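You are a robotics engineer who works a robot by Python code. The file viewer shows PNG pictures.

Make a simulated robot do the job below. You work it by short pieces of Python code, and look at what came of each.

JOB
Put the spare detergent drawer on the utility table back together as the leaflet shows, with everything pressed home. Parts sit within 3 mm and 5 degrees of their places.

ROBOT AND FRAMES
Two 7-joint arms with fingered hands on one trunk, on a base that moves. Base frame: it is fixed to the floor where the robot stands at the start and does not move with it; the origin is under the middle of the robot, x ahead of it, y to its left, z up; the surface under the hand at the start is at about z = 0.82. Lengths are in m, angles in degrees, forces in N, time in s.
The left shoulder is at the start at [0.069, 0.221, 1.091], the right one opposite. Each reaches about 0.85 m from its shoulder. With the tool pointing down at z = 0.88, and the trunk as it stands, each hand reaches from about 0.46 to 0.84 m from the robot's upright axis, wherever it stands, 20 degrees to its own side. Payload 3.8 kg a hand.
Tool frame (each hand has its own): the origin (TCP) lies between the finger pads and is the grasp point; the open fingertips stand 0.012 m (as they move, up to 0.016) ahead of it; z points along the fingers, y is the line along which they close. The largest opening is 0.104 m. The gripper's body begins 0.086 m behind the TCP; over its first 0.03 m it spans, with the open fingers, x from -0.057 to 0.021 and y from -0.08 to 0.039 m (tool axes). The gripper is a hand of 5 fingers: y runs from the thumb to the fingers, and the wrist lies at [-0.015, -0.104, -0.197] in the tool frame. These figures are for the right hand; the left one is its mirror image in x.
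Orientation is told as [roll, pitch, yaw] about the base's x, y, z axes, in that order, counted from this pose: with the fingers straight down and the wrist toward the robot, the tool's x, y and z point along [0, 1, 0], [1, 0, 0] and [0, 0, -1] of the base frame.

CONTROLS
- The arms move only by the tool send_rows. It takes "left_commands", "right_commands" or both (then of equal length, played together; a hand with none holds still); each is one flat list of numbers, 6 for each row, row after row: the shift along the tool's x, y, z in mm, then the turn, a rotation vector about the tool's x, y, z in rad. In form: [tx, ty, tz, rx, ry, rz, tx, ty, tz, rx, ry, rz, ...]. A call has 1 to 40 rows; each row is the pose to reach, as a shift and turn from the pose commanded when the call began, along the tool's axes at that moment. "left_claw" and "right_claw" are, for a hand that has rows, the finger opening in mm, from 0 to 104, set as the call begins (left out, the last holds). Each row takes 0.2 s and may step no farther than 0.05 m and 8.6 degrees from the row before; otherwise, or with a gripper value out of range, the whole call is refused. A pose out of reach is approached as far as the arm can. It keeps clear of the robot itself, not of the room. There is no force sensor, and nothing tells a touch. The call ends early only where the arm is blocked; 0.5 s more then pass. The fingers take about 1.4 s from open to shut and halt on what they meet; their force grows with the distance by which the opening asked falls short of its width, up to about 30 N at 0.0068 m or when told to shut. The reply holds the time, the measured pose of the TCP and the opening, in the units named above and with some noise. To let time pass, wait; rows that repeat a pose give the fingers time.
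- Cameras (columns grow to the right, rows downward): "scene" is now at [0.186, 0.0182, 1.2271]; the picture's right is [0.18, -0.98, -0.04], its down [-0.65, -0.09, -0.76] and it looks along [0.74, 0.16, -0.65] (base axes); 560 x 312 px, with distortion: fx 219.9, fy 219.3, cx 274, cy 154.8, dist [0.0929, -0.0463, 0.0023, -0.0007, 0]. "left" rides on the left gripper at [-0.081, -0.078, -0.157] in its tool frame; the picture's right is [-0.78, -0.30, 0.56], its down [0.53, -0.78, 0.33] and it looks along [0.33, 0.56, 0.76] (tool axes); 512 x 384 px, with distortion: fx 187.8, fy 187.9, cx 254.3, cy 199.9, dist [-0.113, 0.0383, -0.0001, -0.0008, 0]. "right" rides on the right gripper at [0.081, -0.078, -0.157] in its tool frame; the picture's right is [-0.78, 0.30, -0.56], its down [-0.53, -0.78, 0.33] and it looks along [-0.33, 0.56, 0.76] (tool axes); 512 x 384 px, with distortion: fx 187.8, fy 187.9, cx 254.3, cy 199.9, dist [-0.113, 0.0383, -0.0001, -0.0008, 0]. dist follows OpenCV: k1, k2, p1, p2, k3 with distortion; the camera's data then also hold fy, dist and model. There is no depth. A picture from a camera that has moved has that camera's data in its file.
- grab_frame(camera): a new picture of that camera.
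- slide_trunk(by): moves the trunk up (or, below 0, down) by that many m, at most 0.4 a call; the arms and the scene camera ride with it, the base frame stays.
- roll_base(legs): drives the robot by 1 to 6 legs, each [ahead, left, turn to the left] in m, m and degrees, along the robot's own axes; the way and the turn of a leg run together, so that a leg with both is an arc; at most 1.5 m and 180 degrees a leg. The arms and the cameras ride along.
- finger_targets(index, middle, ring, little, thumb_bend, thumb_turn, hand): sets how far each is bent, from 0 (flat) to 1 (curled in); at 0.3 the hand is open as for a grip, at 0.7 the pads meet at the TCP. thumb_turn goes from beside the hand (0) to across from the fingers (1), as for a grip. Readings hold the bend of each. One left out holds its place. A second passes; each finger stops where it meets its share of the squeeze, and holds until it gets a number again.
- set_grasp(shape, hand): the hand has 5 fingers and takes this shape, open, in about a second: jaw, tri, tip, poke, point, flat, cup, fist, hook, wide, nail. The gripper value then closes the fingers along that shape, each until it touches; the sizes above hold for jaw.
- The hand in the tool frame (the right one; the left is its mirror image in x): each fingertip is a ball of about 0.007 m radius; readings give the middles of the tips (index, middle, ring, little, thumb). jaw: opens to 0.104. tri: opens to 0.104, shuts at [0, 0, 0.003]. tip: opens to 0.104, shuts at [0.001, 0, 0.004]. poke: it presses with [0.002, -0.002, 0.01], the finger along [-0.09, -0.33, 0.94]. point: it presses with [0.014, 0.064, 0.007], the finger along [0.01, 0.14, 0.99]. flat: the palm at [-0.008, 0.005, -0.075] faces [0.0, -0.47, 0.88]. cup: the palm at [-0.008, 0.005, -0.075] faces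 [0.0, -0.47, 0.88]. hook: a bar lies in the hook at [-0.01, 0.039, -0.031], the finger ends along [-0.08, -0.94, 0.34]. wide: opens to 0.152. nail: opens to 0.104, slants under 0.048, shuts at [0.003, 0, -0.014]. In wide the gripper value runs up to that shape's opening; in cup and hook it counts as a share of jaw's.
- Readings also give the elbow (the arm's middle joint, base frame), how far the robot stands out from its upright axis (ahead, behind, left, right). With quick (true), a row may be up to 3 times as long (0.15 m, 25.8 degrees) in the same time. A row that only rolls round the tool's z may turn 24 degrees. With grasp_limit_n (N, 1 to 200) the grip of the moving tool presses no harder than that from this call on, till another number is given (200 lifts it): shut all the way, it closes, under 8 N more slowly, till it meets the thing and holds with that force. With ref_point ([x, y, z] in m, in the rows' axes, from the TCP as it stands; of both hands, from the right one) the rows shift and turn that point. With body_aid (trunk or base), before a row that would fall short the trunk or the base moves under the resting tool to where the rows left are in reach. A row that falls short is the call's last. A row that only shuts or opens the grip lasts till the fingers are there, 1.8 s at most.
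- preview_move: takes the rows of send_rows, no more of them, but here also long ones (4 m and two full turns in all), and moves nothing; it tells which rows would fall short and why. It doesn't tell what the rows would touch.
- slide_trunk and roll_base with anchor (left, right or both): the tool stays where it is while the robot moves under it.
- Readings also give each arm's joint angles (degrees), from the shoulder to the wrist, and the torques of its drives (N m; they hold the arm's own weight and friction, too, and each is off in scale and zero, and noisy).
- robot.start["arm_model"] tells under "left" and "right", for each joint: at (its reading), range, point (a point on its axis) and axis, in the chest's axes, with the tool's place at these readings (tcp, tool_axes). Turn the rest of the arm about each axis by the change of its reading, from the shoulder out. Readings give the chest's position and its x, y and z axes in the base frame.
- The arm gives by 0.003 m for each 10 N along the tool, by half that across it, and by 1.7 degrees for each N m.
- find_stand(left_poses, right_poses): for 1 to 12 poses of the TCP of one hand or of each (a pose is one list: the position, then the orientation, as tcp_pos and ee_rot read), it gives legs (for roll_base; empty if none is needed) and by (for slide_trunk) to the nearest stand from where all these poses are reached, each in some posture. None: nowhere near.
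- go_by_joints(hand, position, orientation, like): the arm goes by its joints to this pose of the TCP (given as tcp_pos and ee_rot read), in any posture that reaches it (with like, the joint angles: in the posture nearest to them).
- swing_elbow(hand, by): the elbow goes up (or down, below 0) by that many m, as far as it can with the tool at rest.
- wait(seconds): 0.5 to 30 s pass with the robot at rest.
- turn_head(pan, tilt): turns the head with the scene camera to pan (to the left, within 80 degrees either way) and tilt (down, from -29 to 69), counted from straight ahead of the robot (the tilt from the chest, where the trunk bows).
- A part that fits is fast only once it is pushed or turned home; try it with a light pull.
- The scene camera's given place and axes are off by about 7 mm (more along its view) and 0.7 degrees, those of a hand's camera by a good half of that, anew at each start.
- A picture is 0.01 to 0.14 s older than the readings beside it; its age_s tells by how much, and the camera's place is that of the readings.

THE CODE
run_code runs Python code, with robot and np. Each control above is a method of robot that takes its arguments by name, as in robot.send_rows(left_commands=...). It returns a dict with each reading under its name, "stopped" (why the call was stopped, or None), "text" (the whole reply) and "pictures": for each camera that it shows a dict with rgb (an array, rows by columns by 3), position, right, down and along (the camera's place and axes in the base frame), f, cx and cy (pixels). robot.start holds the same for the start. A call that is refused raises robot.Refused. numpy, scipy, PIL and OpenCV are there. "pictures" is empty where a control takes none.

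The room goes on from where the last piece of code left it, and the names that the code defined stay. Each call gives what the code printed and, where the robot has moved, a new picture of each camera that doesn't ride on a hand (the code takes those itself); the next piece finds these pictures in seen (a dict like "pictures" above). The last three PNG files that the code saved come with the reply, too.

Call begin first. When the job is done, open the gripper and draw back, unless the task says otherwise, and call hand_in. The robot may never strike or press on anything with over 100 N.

Request:
begin()

```text
The code runs in /workdir/runs/start0.
t: 0.0
left_tcp_pos: [0.4631, 0.2067, 1.121]
left_ee_rot: [-0.1, 0.0, 0.0]
left_opening: 0.1035
left_shape: jaw
left_bend: [0.3, 0.3, 0.3, 0.3, 0.3, 0.97]
left_fingertips: [[-0.0069, 0.0579, 0.0031], [0.0115, 0.0592, 0.0036], [0.0273, 0.0605, 0.0013], [0.043, 0.0573, -0.0193], [0.0002, -0.0591, 0.0014]]
left_joint angles: [93.9, 50.7, -36.7, 118.6, 72.1, -115.2, 50.9]
left_joint torques: [11.61, 0.65, 5.51, -1.02, -0.58, 0.36, 0.01]
left_elbow: [0.2695, 0.4363, 1.0853]
right_tcp_pos: [0.4873, -0.222, 1.0511]
right_ee_rot: [0.0, 0.0, 0.1]
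right_opening: 0.1037
right_shape: jaw
right_bend: [0.3, 0.3, 0.3, 0.3, 0.3, 0.97]
right_fingertips: [[0.0061, 0.0577, 0.0033], [-0.0113, 0.059, 0.004], [-0.029, 0.059, -0.0007], [-0.0427, 0.057, -0.019], [0.0002, -0.0586, 0.0016]]
right_joint angles: [70.2, 45.5, -22.1, 122.5, 56.2, -115.1, 42.0]
right_joint torques: [10.88, 2.68, 5.42, -0.13, -0.2, 0.78, 0.16]
right_elbow: [0.2649, -0.4219, 1.0014]
trunk travel left (down, up): [-0.175, 0.281]
robot x, y, heading: [0.0001, -0.0029, -0.2]
stands out: [0.564, 0.317, 0.515, 0.501]
chest position: [0.0293, -0.0003, 1.0998]
chest axes: [[0.9785, 0.0, -0.2062], [0.0, 1.0, 0.0], [0.2062, 0.0, 0.9785]]
head pan, tilt: [10.7, 28.9]
at 0 s; pictures: scene
```

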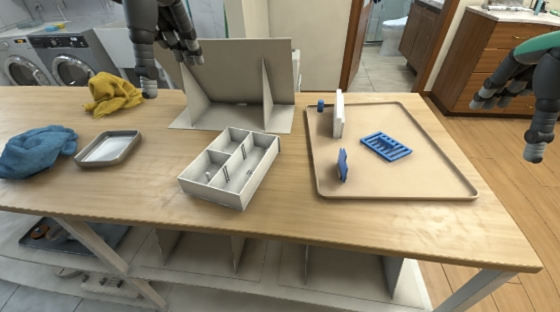

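```python
import cv2, json
from PIL import Image
print(robot.start.keys())
print(robot.start['arm_model'])
def save(p,name,s=2):
    im=Image.fromarray(p['rgb']); im=im.resize((int(im.width*s),int(im.height*s)),Image.LANCZOS); im.save(name)
for c in ['scene','left','right']:
    r=robot.grab_frame(camera=c)
    p=r['pictures'][c]
    print({k:v for k,v in p.items() if k!='rgb'})
    save(p,c+'.png',3 if c=='scene' else 2)
```

```text
dict_keys(['stopped', 'text', 't', 'left_tcp_pos', 'left_ee_rot', 'left_opening', 'left_shape', 'left_bend', 'left_fingertips', 'left_joint angles', 'left_joint torques', 'left_elbow', 'right_tcp_pos', 'right_ee_rot', 'right_opening', 'right_shape', 'right_bend', 'right_fingertips', 'right_joint angles', 'right_joint torques', 'right_elbow', 'trunk travel left (down, up)', 'robot x, y, heading', 'stands out', 'chest position', 'chest axes', 'head pan, tilt', 'pictures', 'arm_model'])
{'left': {'at': [93.87, 50.75, -36.68, 118.62, 72.13, -115.17, 50.95], 'range': [[-66.0, 170.0], [-23.0, 147.0], [-147.0, 147.0], [2.0, 144.0], [-164.0, 164.0], [-115.0, 115.0], [-172.0, 172.0]], 'point': [[0.0396, 0.1521, 0.0002], [0.0396, 0.2211, 0.0002], [0.095, 0.2889, 0.004], [0.236, 0.436, 0.0373], [0.264, 0.377, 0.1247], [0.2762, 0.2203, 0.2829], [0.3176, 0.2203, 0.2467]], 'axis': [[0.0, -1.0, 0.0], [-0.0678, 0.0, 0.9977], [-0.6313, -0.7743, -0.0429], [0.6601, -0.5075, -0.5539], [-0.0549, 0.7027, -0.7093], [-0.5105, -0.6303, -0.5849], [-0.7533, -0.0002, 0.6577]], 'slides': [False, False, False, False, False, False, False], 'tcp': [0.419, 0.2053, 0.1114], 'tool_axes': [[-0.0004, 1.0, -0.0001], [0.9786, 0.0004, 0.2058], [0.2058, 0.0, -0.9786]]}, 'right': {'at': [70.2, 45.49, -22.06, 122.51, 56.19, -115.14, 41.96], 'range': [[-66.0, 170.0], [-23.0, 147.0],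 [-147.0, 147.0], [2.0, 144.0], [-164.0, 164.0], [-115.0, 115.0], [-172.0, 172.0]], 'point': [[0.0396, -0.1521, 0.0002], [0.0396, -0.2211, 0.0002], [0.0974, -0.2836, -0.0206], [0.249, -0.4216, -0.046], [0.2873, -0.3716, 0.0431], [0.3146, -0.2366, 0.2185], [0.3561, -0.2367, 0.1823]], 'axis': [[0.0, -1.0, 0.0], [-0.3385, 0.0, -0.941], [0.6597, -0.7131, -0.2373], [-0.4948, -0.6498, 0.577], [0.1225, 0.6052, 0.7866], [0.4395, -0.7437, 0.5038], [0.7535, 0.0, -0.6574]], 'slides': [False, False, False, False, False, False, False], 'tcp': [0.4575, -0.2217, 0.047], 'tool_axes': [[0.0001, 1.0, 0.0001], [0.9785, -0.0001, 0.2061], [0.2061, 0.0, -0.9785]]}}
{'position': array([0.186 , 0.0182, 1.2271]), 'right': array([ 0.1816, -0.9826, -0.0383]), 'down': array([-0.6456, -0.0898, -0.7584]), 'along': array([ 0.7418,  0.1624, -0.6507]), 'f': 219.9, 'cx': 274.0, 'cy': 154.8, 'fy': 219.3, 'dist': array([ 0.0929, -0.0463,  0.0023, -0.0007,  0.    ]), 'model': 'radial', 'age_s': 0.02}
{'position': array([0.3865, 0.1246, 1.2801]), 'right': array([-0.2955, -0.7764, -0.5568]), 'down': array([-0.7775,  0.5341, -0.3321]), 'along': array([ 0.5552,  0.3347, -0.7614]), 'f': 187.8, 'cx': 254.3, 'cy': 199.9, 'fy': 187.9, 'dist': array([-1.13e-01,  3.83e-02, -1.00e-04, -8.00e-04,  0.00e+00]), 'model': 'radial', 'age_s': 0.022}
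{'position': array([ 0.4072, -0.1407,  1.2091]), 'right': array([ 0.2959, -0.7765,  0.5563]), 'down': array([-0.7771, -0.5344, -0.3325]), 'along': array([ 0.5555, -0.3339, -0.7616]), 'f': 187.8, 'cx': 254.3, 'cy': 199.9, 'fy': 187.9, 'dist': array([-1.13e-01,  3.83e-02, -1.00e-04, -8.00e-04,  0.00e+00]), 'model': 'radial', 'age_s': 0.037}
at 0 s; pictures: scene.png, left.png, right.png
```

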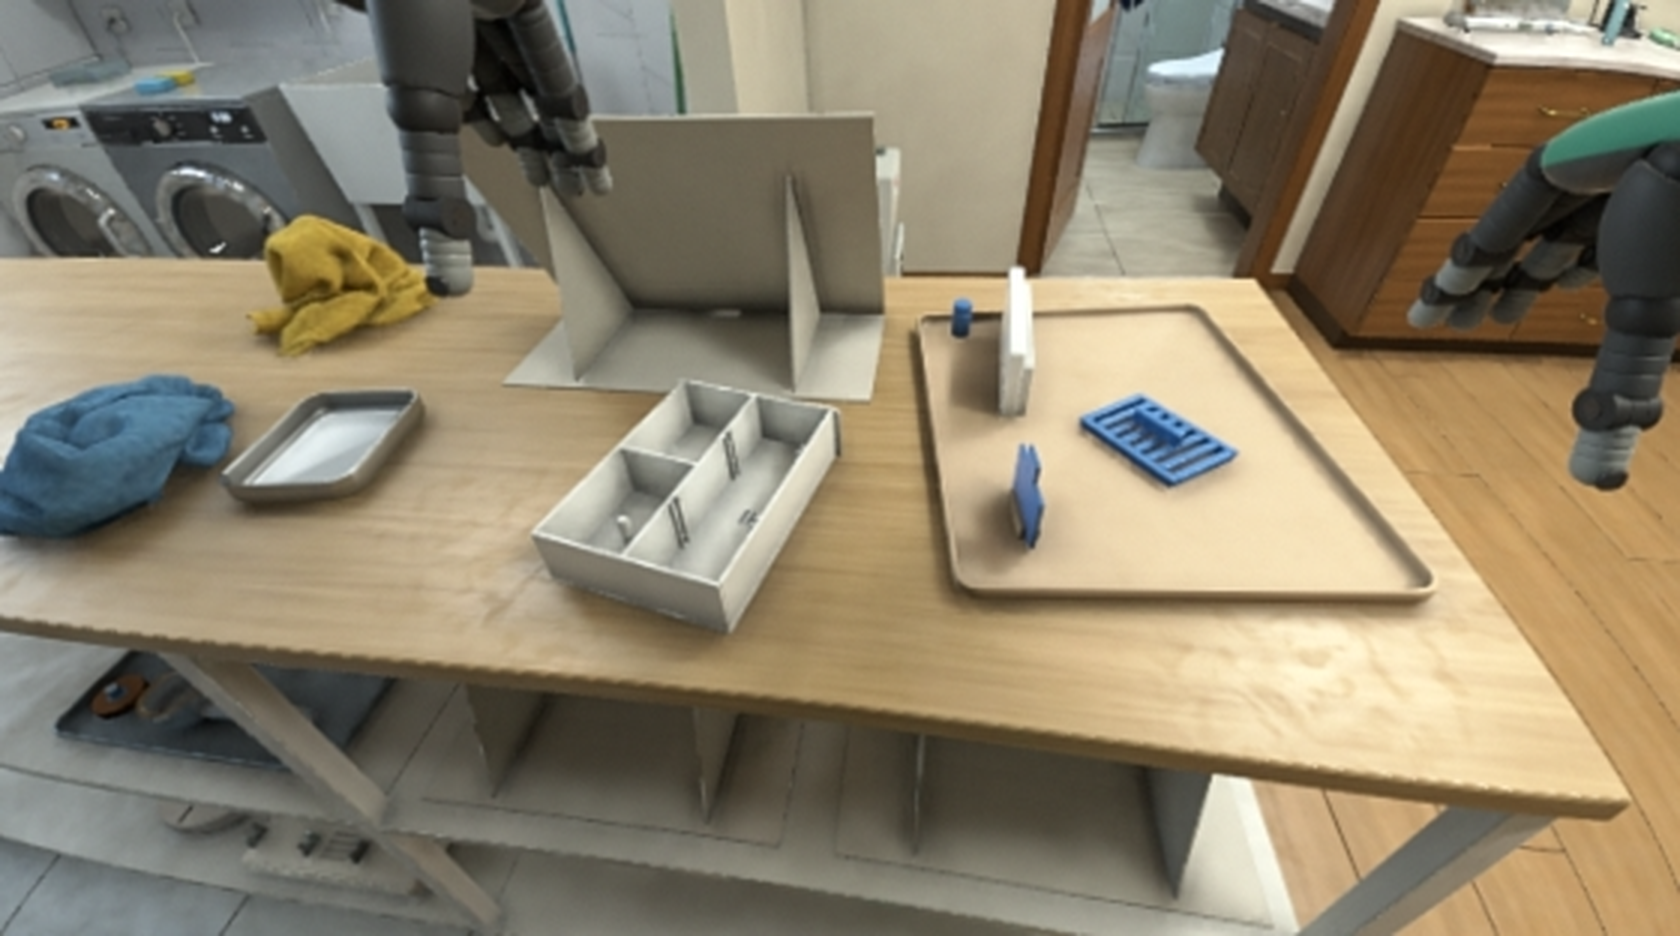

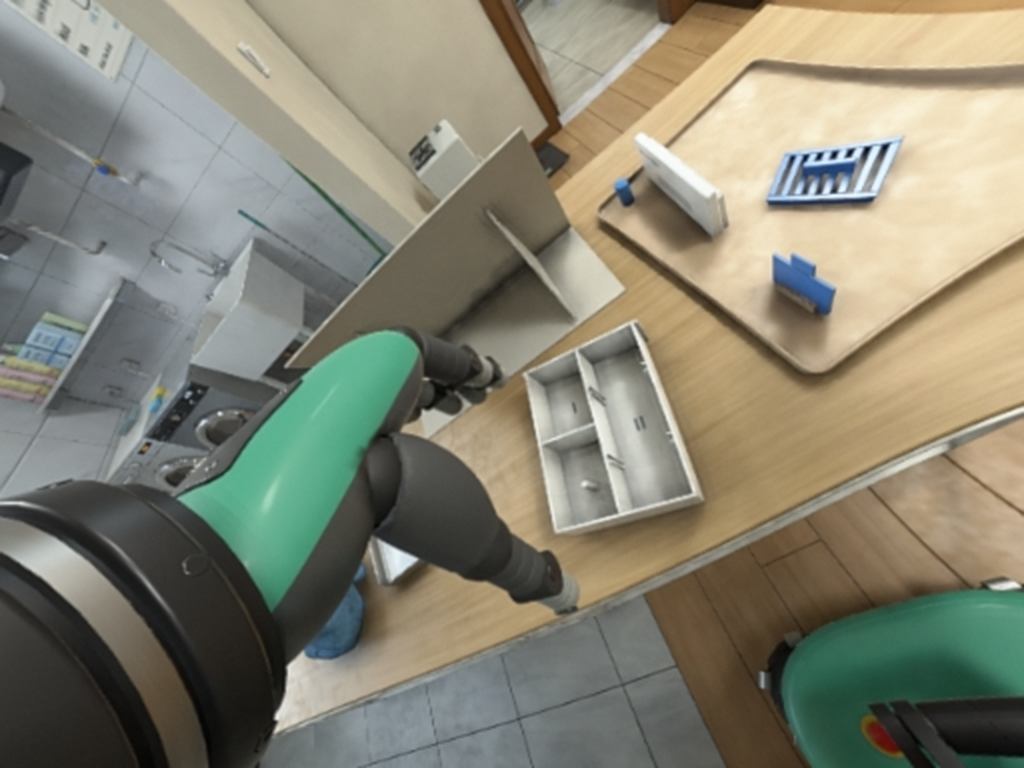

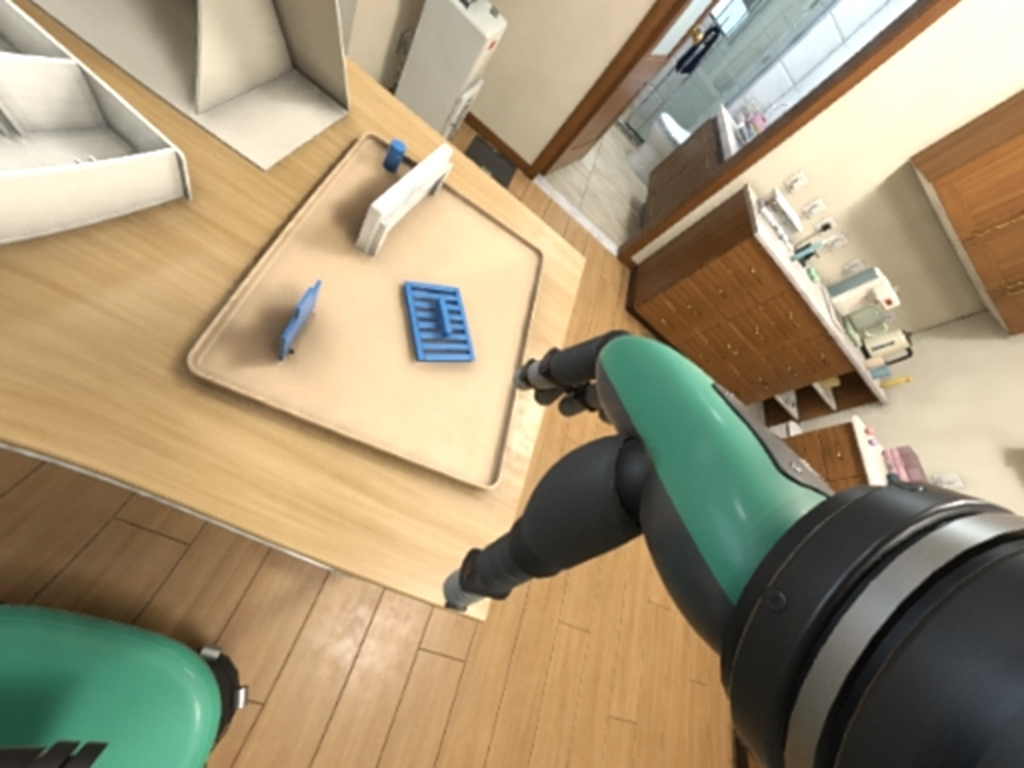

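```python
from scipy.spatial.transform import Rotation as Rot
def Kd(p): return np.array([[p['f'],0,p['cx']],[0,p.get('fy',p['f']),p['cy']],[0,0,1.]]), np.array(p.get('dist',[0]*5),float)
def Rc(p): return np.stack([p['right'],p['down'],p['along']],1)
def ray(p,u,v):
    K,d=Kd(p)
    xy=cv2.undistortPointsIter(np.array([[[u,v]]],float),K,d,None,None,(cv2.TERM_CRITERIA_COUNT|cv2.TERM_CRITERIA_EPS,100,1e-9))[0,0]
    w=Rc(p)@np.array([xy[0],xy[1],1.]); return w/np.linalg.norm(w)
def hit(p,u,v,z):
    w=ray(p,u,v); o=np.array(p['position']); return o+w*(z-o[2])/w[2]
def proj(p,P):
    P=np.atleast_2d(np.array(P,float)); K,d=Kd(p)
    Q=(P-np.array(p['position']))@Rc(p)
    uv,_=cv2.projectPoints(Q.reshape(-1,1,3),np.zeros(3),np.zeros(3),K,d); return uv.reshape(-1,2)
def tri(obs):
    A=np.zeros((3,3));b=np.zeros(3)
    for p,u,v in obs:
        w=ray(p,u,v);M=np.eye(3)-np.outer(w,w);A+=M;b+=M@np.array(p['position'])
    X=np.linalg.solve(A,b)
    return X,[np.round(proj(p,X)[0]-[u,v],1) for p,u,v in obs]
np.set_printoptions(precision=4,suppress=True,linewidth=150)
S0=robot.grab_frame(camera='scene')['pictures']['scene']
L0=robot.grab_frame(camera='left')['pictures']['left']
R0=robot.grab_frame(camera='right')['pictures']['right']
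def s3(u,v): return ((u+.5)/3-.5,(v+.5)/3-.5)
def s2(u,v): return ((u+.5)/2-.5,(v+.5)/2-.5)
for n,(u,v) in dict(tableNR=(1628,803),tableFR=(1256,279),tableNL=(0,622),tableFL=(0,259),standNL=(504,383),standNR=(870,402),standFR=(884,315),trayNL=(960,592),trayNR=(1432,596),trayFR=(1195,308),trayFL=(920,320),drawerN=(728,632),drawerL=(552,578),cap=(961,336),div=(1030,548),front=(1012,416),grid=(1160,445)).items():
    print(n,hit(S0,*s3(u,v),0.82))
print(tri([(S0,*s3(873,114)),(L0,*s2(520,127))]))
print(tri([(S0,*s3(870,402)),(L0,*s2(625,290)),(R0,*s2(266,170))]))
print(tri([(S0,*s3(1628,803)),(R0,*s2(484,619))]))
print(tri([(S0,*s3(1256,279)),(R0,*s2(586,260)),(L0,*s2(768,4))]))
```

```text
tableNR [ 0.4281 -0.3806  0.82  ]
tableFR [ 1.0905 -0.3646  0.82  ]
tableNL [0.3842 0.7116 0.82  ]
tableFL [0.976  1.5254 0.82  ]
standNL [0.7414 0.501  0.82  ]
standNR [0.759  0.0891 0.82  ]
standFR [0.9517 0.0963 0.82  ]
trayNL [ 0.5185 -0.0108  0.82  ]
trayNR [ 0.5702 -0.3378  0.82  ]
trayFR [ 1.0038 -0.276   0.82  ]
trayFL [0.9433 0.0501 0.82  ]
drawerN [0.4559 0.1547 0.82  ]
drawerL [0.4851 0.3086 0.82  ]
cap [ 0.9088 -0.0013  0.82  ]
div [ 0.5724 -0.0647  0.82  ]
front [ 0.7525 -0.0562  0.82  ]
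grid [ 0.7231 -0.1879  0.82  ]
(array([0.8016, 0.0915, 1.0864]), [array([ 1.4, -1.5]), array([-0.3,  2.5])])
(array([0.7636, 0.0888, 0.8221]), [array([ 0.3, -1.3]), array([-0.2,  1.1]), array([0.4, 1.3])])
(array([ 0.4313, -0.3808,  0.8161]), [array([-2.4, -0.7]), array([0.9, 1.2])])
(array([ 1.0707, -0.355 ,  0.8315]), [array([-0.1, -0.6]), array([0.1, 0.4]), array([-0.2,  0.9])])
at 0 s; pictures: none, as the robot has not moved
```

```python
ims=[];PAN=[]
for pan,tilt in [(-75,35),(-35,30),(0,15),(60,30)]:
    r=robot.turn_head(pan=pan,tilt=tilt)
    p=r['pictures'].get('scene') or robot.grab_frame(camera='scene')['pictures']['scene']
    PAN.append(p); ims.append(cv2.resize(p['rgb'],None,fx=1.6,fy=1.6,interpolation=cv2.INTER_CUBIC))
Image.fromarray(np.vstack([np.hstack(ims[:2]),np.hstack(ims[2:])])).save('pan.png')
print(r['text'])
```

```text
t: 6.6
left_tcp_pos: [0.4631, 0.2066, 1.121]
left_ee_rot: [-0.1, 0.0, 0.0]
left_opening: 0.1035
left_shape: jaw
left_bend: [0.3, 0.3, 0.3, 0.3, 0.3, 0.97]
left_fingertips: [[-0.0069, 0.0579, 0.0031], [0.0115, 0.0592, 0.0036], [0.0273, 0.0605, 0.0013], [0.043, 0.0573, -0.0193], [0.0002, -0.0591, 0.0014]]
left_joint angles: [93.9, 50.7, -36.7, 118.6, 72.1, -115.2, 51.0]
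left_joint torques: [11.61, 0.65, 5.79, -0.91, -0.57, 0.43, 0.03]
left_elbow: [0.2695, 0.4363, 1.0853]
right_tcp_pos: [0.4873, -0.2221, 1.0512]
right_ee_rot: [0.0, 0.0, 0.1]
right_opening: 0.1037
right_shape: jaw
right_bend: [0.3, 0.3, 0.3, 0.3, 0.3, 0.97]
right_fingertips: [[0.0061, 0.0577, 0.0033], [-0.0113, 0.059, 0.004], [-0.029, 0.059, -0.0007], [-0.0427, 0.057, -0.019], [0.0002, -0.0586, 0.0016]]
right_joint angles: [70.2, 45.5, -22.1, 122.5, 56.2, -115.1, 42.0]
right_joint torques: [10.83, 3.29, 5.33, -0.12, -0.2, 0.77, 0.1]
right_elbow: [0.2649, -0.4219, 1.0014]
trunk travel left (down, up): [-0.175, 0.281]
robot x, y, heading: [0.0001, -0.0029, -0.2]
stands out: [0.564, 0.317, 0.515, 0.501]
chest position: [0.0293, -0.0003, 1.0998]
chest axes: [[0.9785, 0.0, -0.2062], [0.0, 1.0, 0.0], [0.2062, 0.0, 0.9785]]
head pan, tilt: [60.1, 30.1]
at 7 s; pictures: scene, pan.png
```

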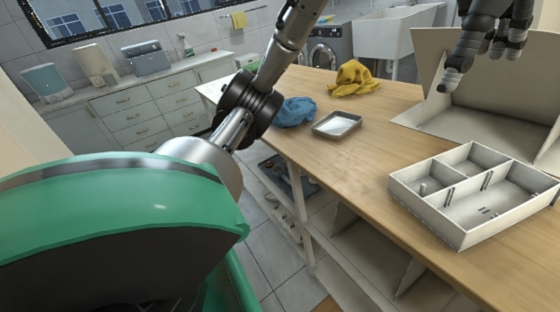

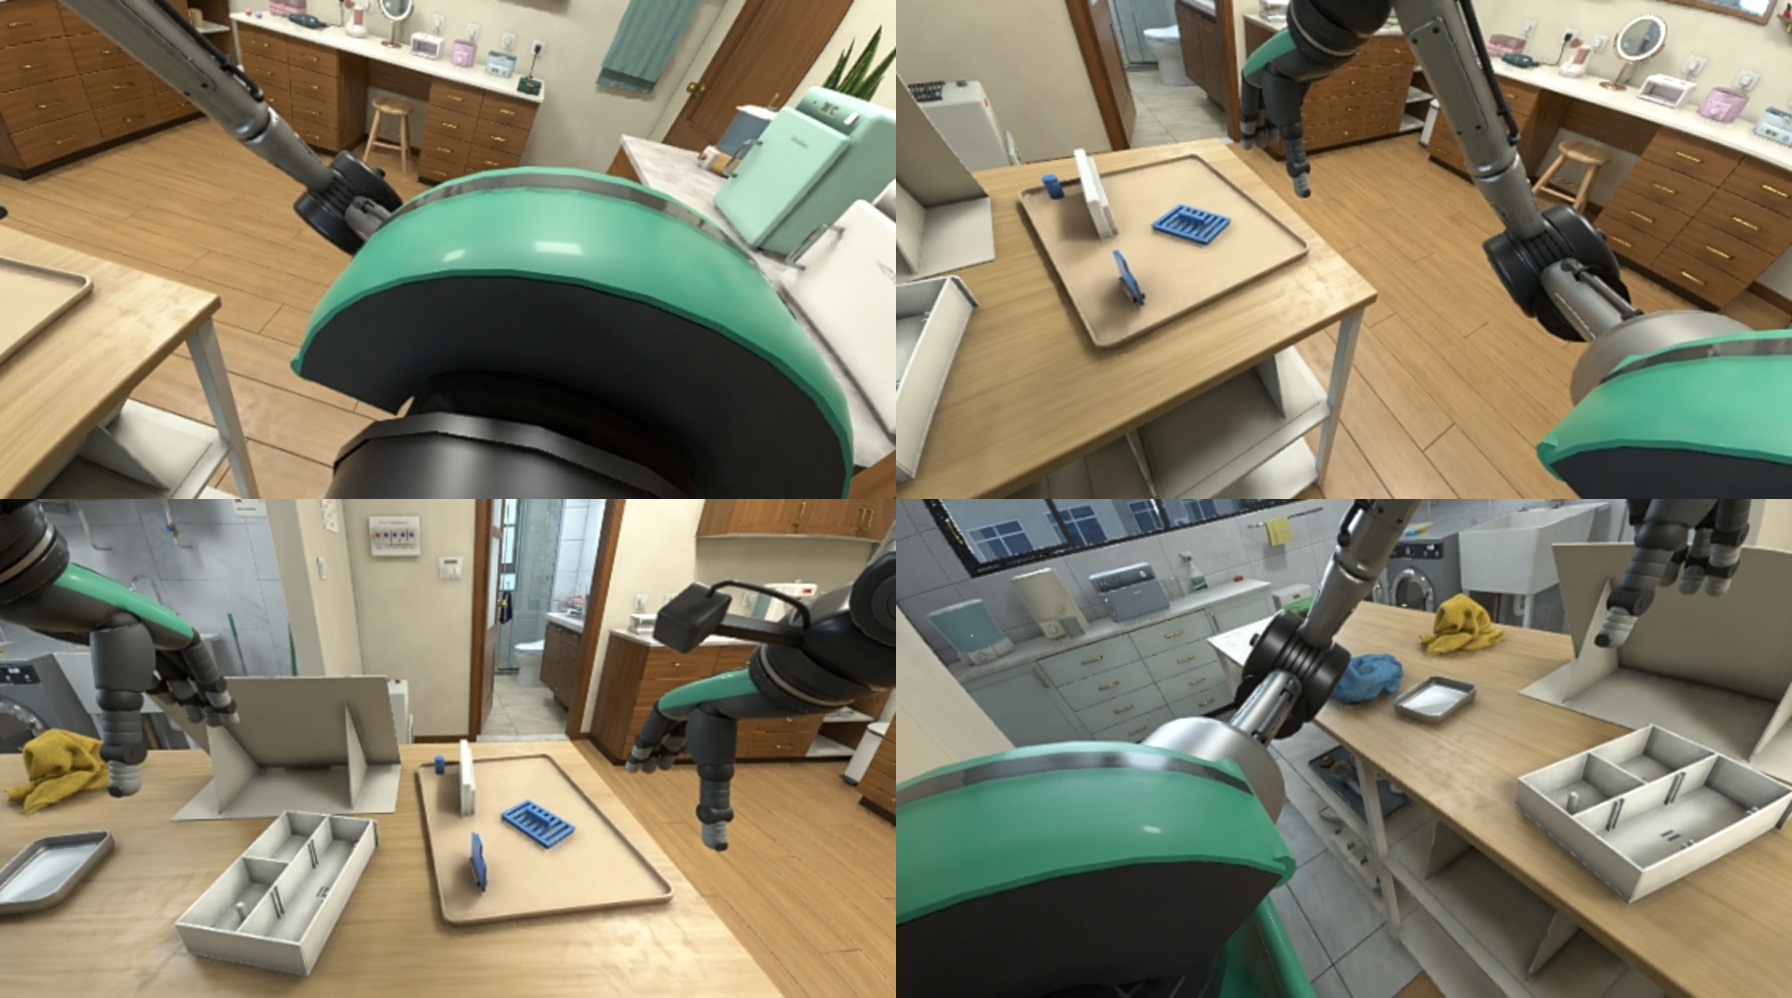

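```python
def pp(i,u,v,z=0):
    u-=896*(i%2); v-=499*(i//2)
    return hit(PAN[i],u/1.6,v/1.6,z)
print('vanity',pp(0,420,185),pp(0,330,160),pp(0,25,178),pp(0,200,115))
print('counter corner',pp(0,622,135,0.88),pp(0,896,440,0.88))
print('p1',pp(1,1730,312),pp(1,1430,160),pp(1,1390,135),pp(1,1130,145))
print('wall',pp(2,420,742),pp(2,470,742),pp(2,620,765),pp(2,800,760),pp(2,890,820))
print('L0: ',hit(L0,*s2(545,172),0),hit(L0,*s2(560,130),0))
print('R0: ',hit(R0,*s2(535,178),0),hit(R0,*s2(445,140),0),hit(R0,*s2(400,95),0),hit(R0,*s2(630,305),0),hit(R0,*s2(765,420),0))
print('base',hit(R0,*s2(220,660),0.25),hit(L0,*s2(790,650),0.25),hit(L0,*s2(960,592),0.25))
r=robot.turn_head(pan=0,tilt=25)
```

```text
vanity [ 0.6204 -2.3562  0.    ] [ 1.2989 -2.2988  0.    ] [ 2.318  -1.1903  0.    ] [ 2.3583 -2.3387  0.    ]
counter corner [-0.2804 -1.5756  0.88  ] [-0.488 -0.474  0.88 ]
p1 [-0.0447 -2.61    0.    ] [ 1.9051 -2.3921  0.    ] [ 2.4367 -2.4103  0.    ] [ 2.8959 -0.3477  0.    ]
wall [ 2.7369  0.1498 -0.    ] [ 2.7371 -0.2524  0.    ] [ 2.3743 -1.2671  0.    ] [ 2.4598 -2.5395  0.    ] [ 1.7834 -2.4698  0.    ]
L0:  [ 2.533  -0.0459  0.    ] [ 2.7856 -0.2731 -0.    ]
R0:  [ 2.8723 -0.2841  0.    ] [2.4977 0.2413 0.    ] [2.5465 0.5594 0.    ] [ 2.5003 -1.2459  0.    ] [ 2.7073 -3.061   0.    ]
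base [ 0.2279 -0.1969  0.25  ] [0.2107 0.187  0.25  ] [ 0.2272 -0.1099  0.25  ]
at 8 s; pictures: scene
```

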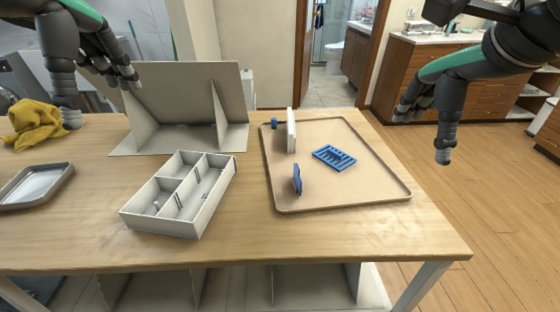

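```python
RB=np.array([[0,1,0],[1,0,0],[0,0,-1.]]).T
def e2R(e): return Rot.from_euler('xyz',e,degrees=True).as_matrix()@RB
def R2e(R): return Rot.from_matrix(R@RB.T).as_euler('xyz',degrees=True)
ST={'r':r}
def upd(r): ST['r']=r; return r
def pose(h,r=None):
    r=r or ST['r']; return np.array(r[h+'_tcp_pos'],float),e2R(r[h+'_ee_rot'])
CMD={}
def sync(*hs):
    for h in hs or ('left','right'): CMD[h]=pose(h)
sync()
def mkrows(h,way,step=0.02,astep=6):
    p0,R0_=CMD[h]; rows=[]; pa,Ra=p0,R0_
    for pb,Rb in way:
        pb=np.array(pb,float)
        rv=Rot.from_matrix(Ra.T@Rb).as_rotvec()
        n=max(1,int(np.ceil(max(np.linalg.norm(pb-pa)/step,np.degrees(np.linalg.norm(rv))/astep)-1e-6)))
        for i in range(1,n+1):
            p=pa+(pb-pa)*i/n; R=Ra@Rot.from_rotvec(rv*i/n).as_matrix()
            rows.append((p,R))
        pa,Ra=pb,Rb
    return rows
def flat(h,rows):
    p0,R0_=CMD[h]; out=[]
    for p,R in rows: out+=list(R0_.T@(p-p0)*1000)+list(Rot.from_matrix(R0_.T@R).as_rotvec())
    return [float(x) for x in out]
def brief(h,r=None):
    r=r or ST['r']
    print(h,'t',r['t'],'pos',r[h+'_tcp_pos'],'rot',r[h+'_ee_rot'],'open',r[h+'_opening'],'stop',r['stopped'],'| cmd err',np.round((pose(h,r)[0]-CMD[h][0])*1000,1))
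def move(h,p=None,R=None,step=0.02,astep=6,claw=None,way=None,hold=0,quiet=False,**kw):
    if way is None:
        if R is not None and np.shape(R)==(3,): R=e2R(R)
        way=[(CMD[h][0] if p is None else p,CMD[h][1] if R is None else R)]
    rows=mkrows(h,way,step,astep); rows+=[rows[-1]]*hold
    while rows:
        ch,rows=rows[:40],rows[40:]
        a={h+'_commands':flat(h,ch)}
        if claw is not None: a[h+'_claw']=claw; claw=None
        r=upd(robot.send_rows(**a,**kw))
        CMD[h]=ch[-1]
        if r['stopped']:
            print('STOPPED',r['stopped']); print(r['text'][:600]); sync(h); break
    if not quiet: brief(h)
    return r
def prev(h,p,R):
    if np.shape(R)==(3,): R=e2R(R)
    rows=mkrows(h,[(p,R)],0.06,12)
    return robot.preview_move(**{h+'_commands':flat(h,rows[:40])})['text']
def snap(c,name=None,s=2):
    p=robot.grab_frame(camera=c)['pictures'][c]
    if name: save(p,name,s)
    return p
print(prev('right',[0.35,-0.45,1.15],[0,0,-70]))
```

```text
right hand would fall short: row 5, 6 (row 5: joint 1, 6 at its end (1 is at the shoulder); short by 0.045 m and 11.0 degrees; another posture of the arm reaches the last pose; with body_aid the robot looks for a place from which the rows are in reach)
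right fingertips at the last pose, as now bent (base frame): [[0.375, -0.502, 1.147], [0.359, -0.509, 1.146], [0.343, -0.514, 1.15], [0.329, -0.518, 1.169], [0.33, -0.394, 1.148]]
at 8 s; pictures: scene
```

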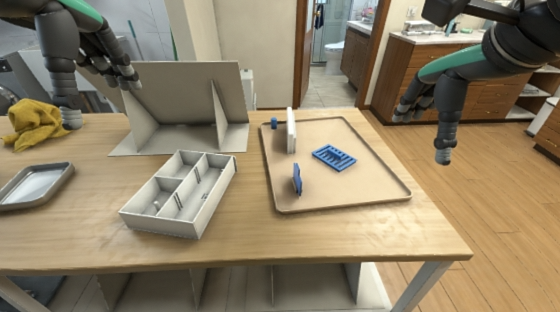

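```python
for p_,e_ in [([0.35,-0.55,1.1],[0,-20,-70]),([0.3,-0.6,1.1],[0,-20,-80]),([0.4,-0.5,1.1],[0,-15,-60])]:
    print(prev('right',p_,e_)[:200])
```

```text
every row is in reach
right fingertips at the last pose, as now bent (base frame): [[0.374, -0.6, 1.117], [0.358, -0.606, 1.116], [0.342, -0.611, 1.12], [0.325, -0.608, 1.137], [0.331, -0.498, 1.078]]
every row is in reach
right fingertips at the last pose, as now bent (base frame): [[0.315, -0.653, 1.117], [0.298, -0.657, 1.116], [0.281, -0.659, 1.12], [0.265, -0.653, 1.137], [0.29, -0.545, 1.078]
every row is in reach
right fingertips at the last pose, as now bent (base frame): [[0.433, -0.546, 1.112], [0.419, -0.555, 1.111], [0.404, -0.563, 1.115], [0.387, -0.564, 1.133], [0.371, -0.45, 1.083
at 8 s; pictures: scene
```

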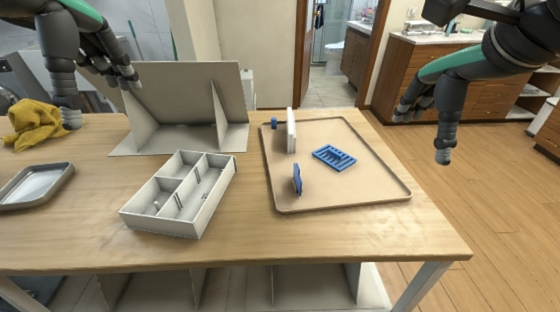

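```python
move('right',[0.35,-0.55,1.1],[0,-20,-70],step=0.035)
R1=snap('right','right.png')
print(ST['r']['right_elbow'])
```

```text
right t 11.4 pos [0.3506, -0.5498, 1.0986] rot [0.2, -20.0, -70.2] open 0.1038 stop None | cmd err [ 0.6  0.2 -1.4]
[-0.0339, -0.4784, 1.185]
at 11 s; pictures: scene, right.png
```

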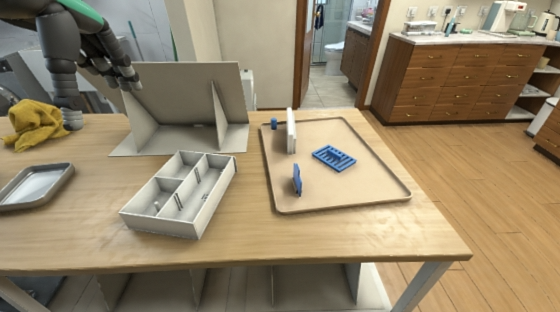

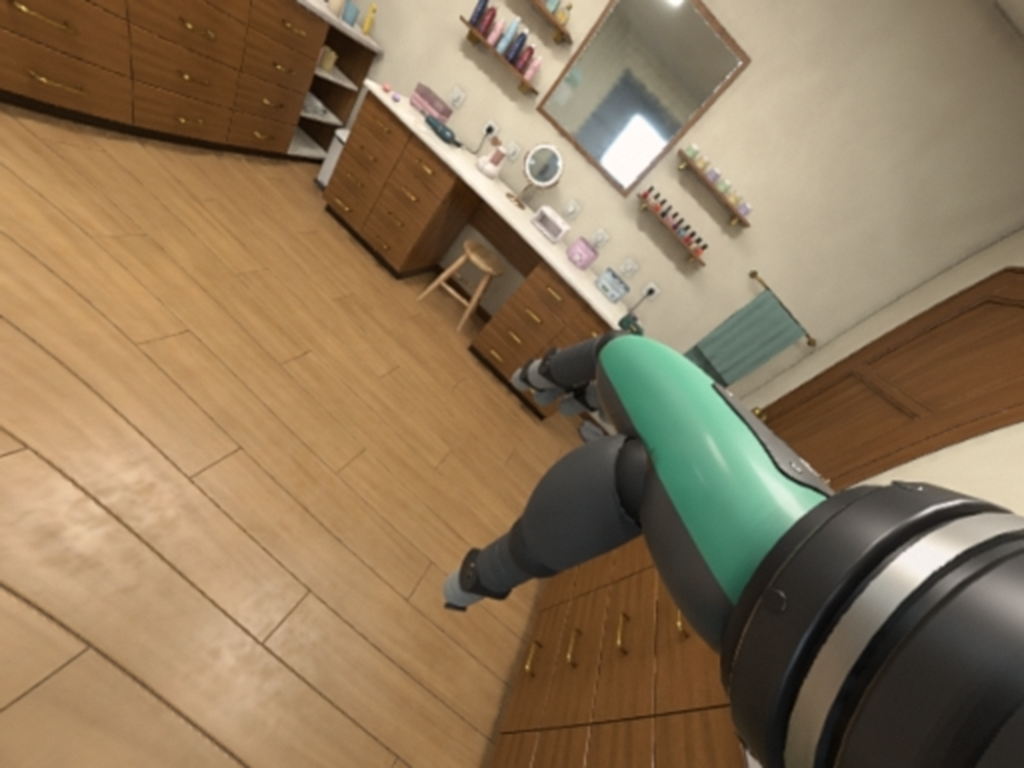

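```python
for u,v in [(485,765),(500,730),(520,660),(545,582)]:
    print(hit(R1,*s2(u,v),0.0),hit(R1,*s2(u,v),0.08))
move('right',[0.4873,-0.222,1.1],[0,-10,0],step=0.035)
print(ST['r']['stands out'],ST['r']['right_elbow'])
```

```text
[-0.3923 -0.8232  0.    ] [-0.3417 -0.7957  0.08  ]
[-0.4037 -0.9237  0.    ] [-0.3522 -0.8896  0.08  ]
[-0.389  -1.1533  0.    ] [-0.3385 -1.1042  0.08  ]
[-0.3802 -1.5147  0.    ] [-0.3303 -1.4419  0.08  ]
right t 14.2 pos [0.4875, -0.2215, 1.0987] rot [0.0, -9.7, 0.1] open 0.1038 stop None | cmd err [ 0.2  0.5 -1.3]
[0.56, 0.317, 0.516, 0.538] [0.2405, -0.4571, 1.0618]
at 14 s; pictures: scene
```

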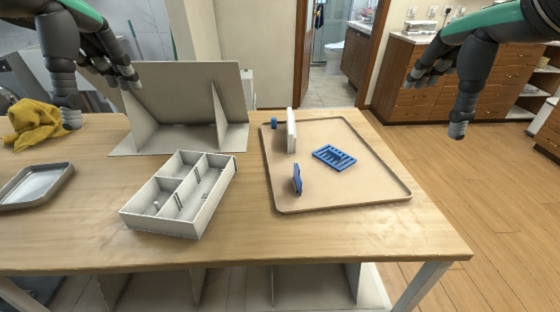

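```python
print(tri([(L0,*s2(1000,583)),(R0,*s2(210,652))]))
print(tri([(L0,*s2(880,735)),(R0,*s2(10,735))]))
for z in (0.1,0.2,0.3,0.4): print(z,hit(L0,*s2(900,603),z),hit(R0,*s2(100,620),z))
r=upd(robot.turn_head(pan=0,tilt=69)); snap('scene','scene.png',2)
```

```text
(array([ 0.222 , -0.1763,  0.1902]), [array([-1. , -0.7]), array([-0.3,  0.7])])
(array([-0.3075,  0.1528, -1.0713]), [array([-2.4, -3.2]), array([-4.5,  4.5])])
0.1 [ 0.2091 -0.0491  0.1   ] [0.2123 0.0248 0.1   ]
0.2 [ 0.2241 -0.0343  0.2   ] [0.2298 0.0099 0.2   ]
0.3 [ 0.2392 -0.0196  0.3   ] [ 0.2474 -0.005   0.3   ]
0.4 [ 0.2542 -0.0049  0.4   ] [ 0.265  -0.0199  0.4   ]
at 16 s; pictures: scene, scene.png
```

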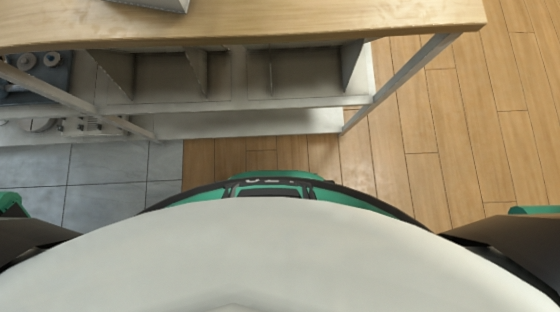

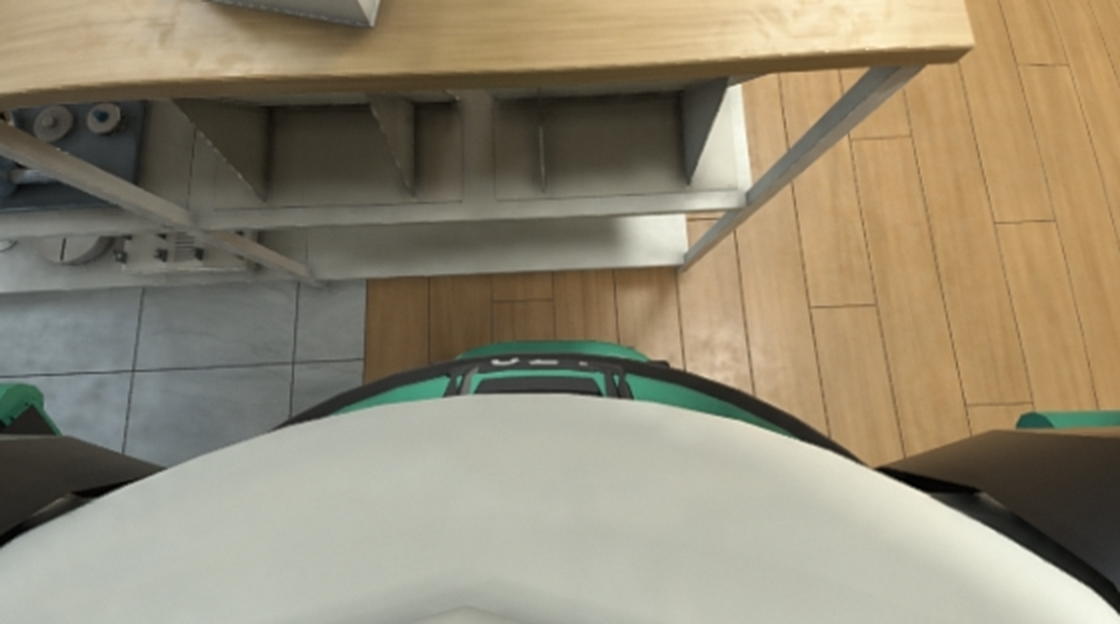

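```python
upd(robot.turn_head(pan=-40,tilt=35))
r=upd(robot.roll_base(legs=[[0.08,0,0],[0,-1.0,0]])); print(r['stopped'],r['robot x, y, heading'],r['t'])
r=upd(robot.turn_head(pan=0,tilt=30))
```

```text
None [0.0775, -1.0017, 0.0] 23.8
at 25 s; pictures: scene
```

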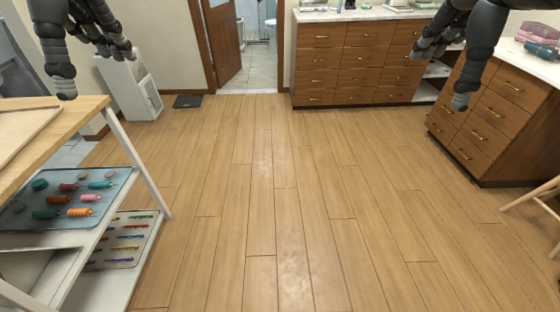

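```python
r=upd(robot.roll_base(legs=[[1.5,0,0],[0,0,90]])); print(r['stopped'],r['robot x, y, heading'],r['t'])
r=upd(robot.turn_head(pan=10,tilt=30)); S1=snap('scene','scene.png',3)
```

```text
None [1.5806, -1.0245, 89.1] 41.5
at 43 s; pictures: scene, scene.png
```

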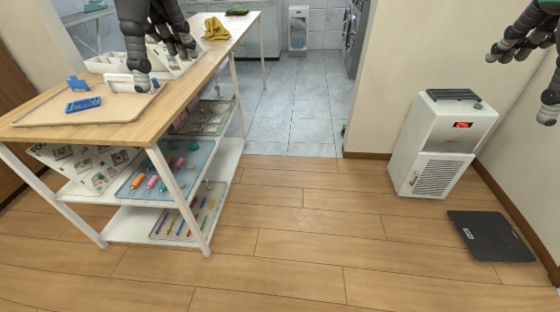

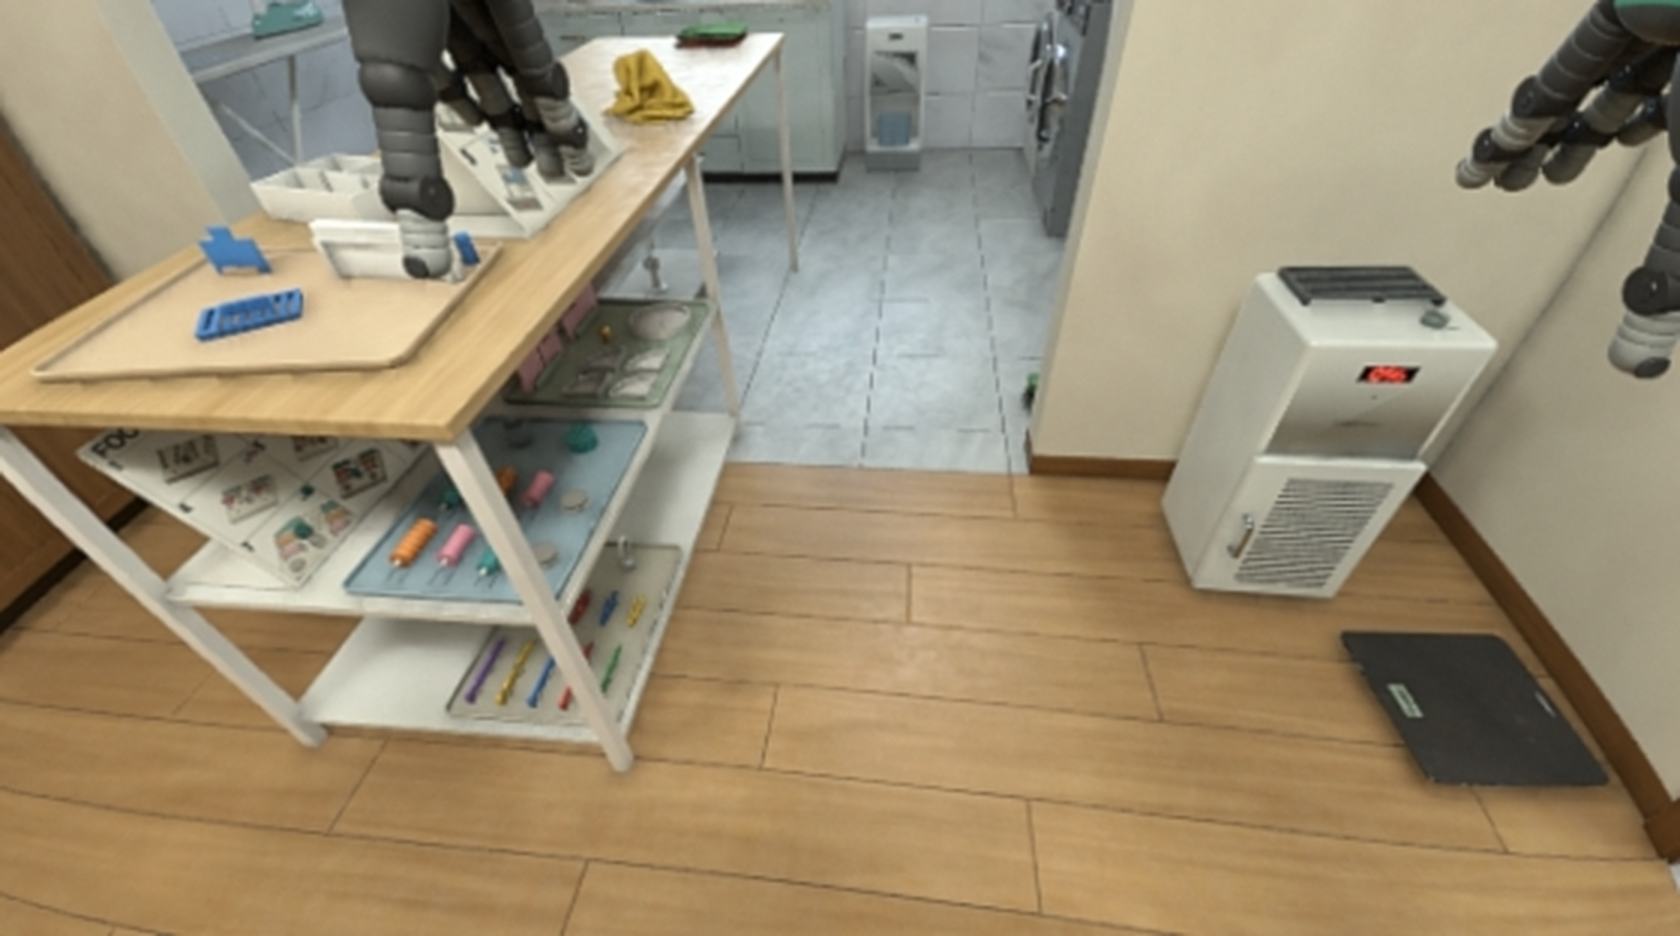

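```python
for u,v in [(1030,474),(1192,592),(1345,632),(622,768),(733,440),(312,745)]: print(hit(S1,*s3(u,v),0))
print(hit(S1,*s3(455,432),0.82),hit(S1,*s3(782,35),0.82))
print(ST['r']['left_tcp_pos'],ST['r']['left_ee_rot'])
r=upd(robot.roll_base(legs=[[0,0,90.9]])); print(r['stopped'],r['robot x, y, heading'],r['t'])
r=upd(robot.turn_head(pan=-45,tilt=25))
```

```text
[1.8766 0.5428 0.    ]
[2.1876 0.1917 0.    ]
[2.4574 0.128  0.    ]
[ 1.0758 -0.3496  0.    ]
[1.0379 0.598  0.    ]
[ 0.4758 -0.3738  0.    ]
[ 1.1151 -0.3798  0.82  ] [1.0449 1.6466 0.82  ]
[1.3829, -0.5558, 1.1218] [0.0, -0.1, 88.7]
None [1.5818, -1.0219, 179.1] 46.7
at 48 s; pictures: scene
```

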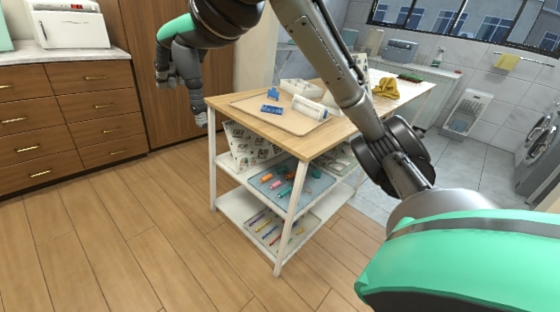

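```python
def goto(x,y,hd):
    X,Y,H=ST['r']['robot x, y, heading']; a=np.radians(H)
    d=np.array([x-X,y-Y]); ah=d@[np.cos(a),np.sin(a)]; le=d@[-np.sin(a),np.cos(a)]
    dh=(hd-H+180)%360-180
    legs=[]
    n=int(np.ceil(np.hypot(ah,le)/1.45))
    if np.hypot(ah,le)>0.004: legs+=[[float(ah/n),float(le/n),0]]*n
    if abs(dh)>0.7: legs.append([0,0,float(dh)])
    r=upd(robot.roll_base(legs=legs)); print(r['stopped'],r['robot x, y, heading'],r['t']); sync(); return r
goto(1.52,0.15,180)
r=upd(robot.turn_head(pan=-15,tilt=25)); S2=snap('scene','scene.png',3)
R2=snap('right','right.png');L2=snap('left','left.png')
```

```text
None [1.5183, 0.1558, 180.0] 54.8
at 56 s; pictures: scene, scene.png, right.png, left.png
```

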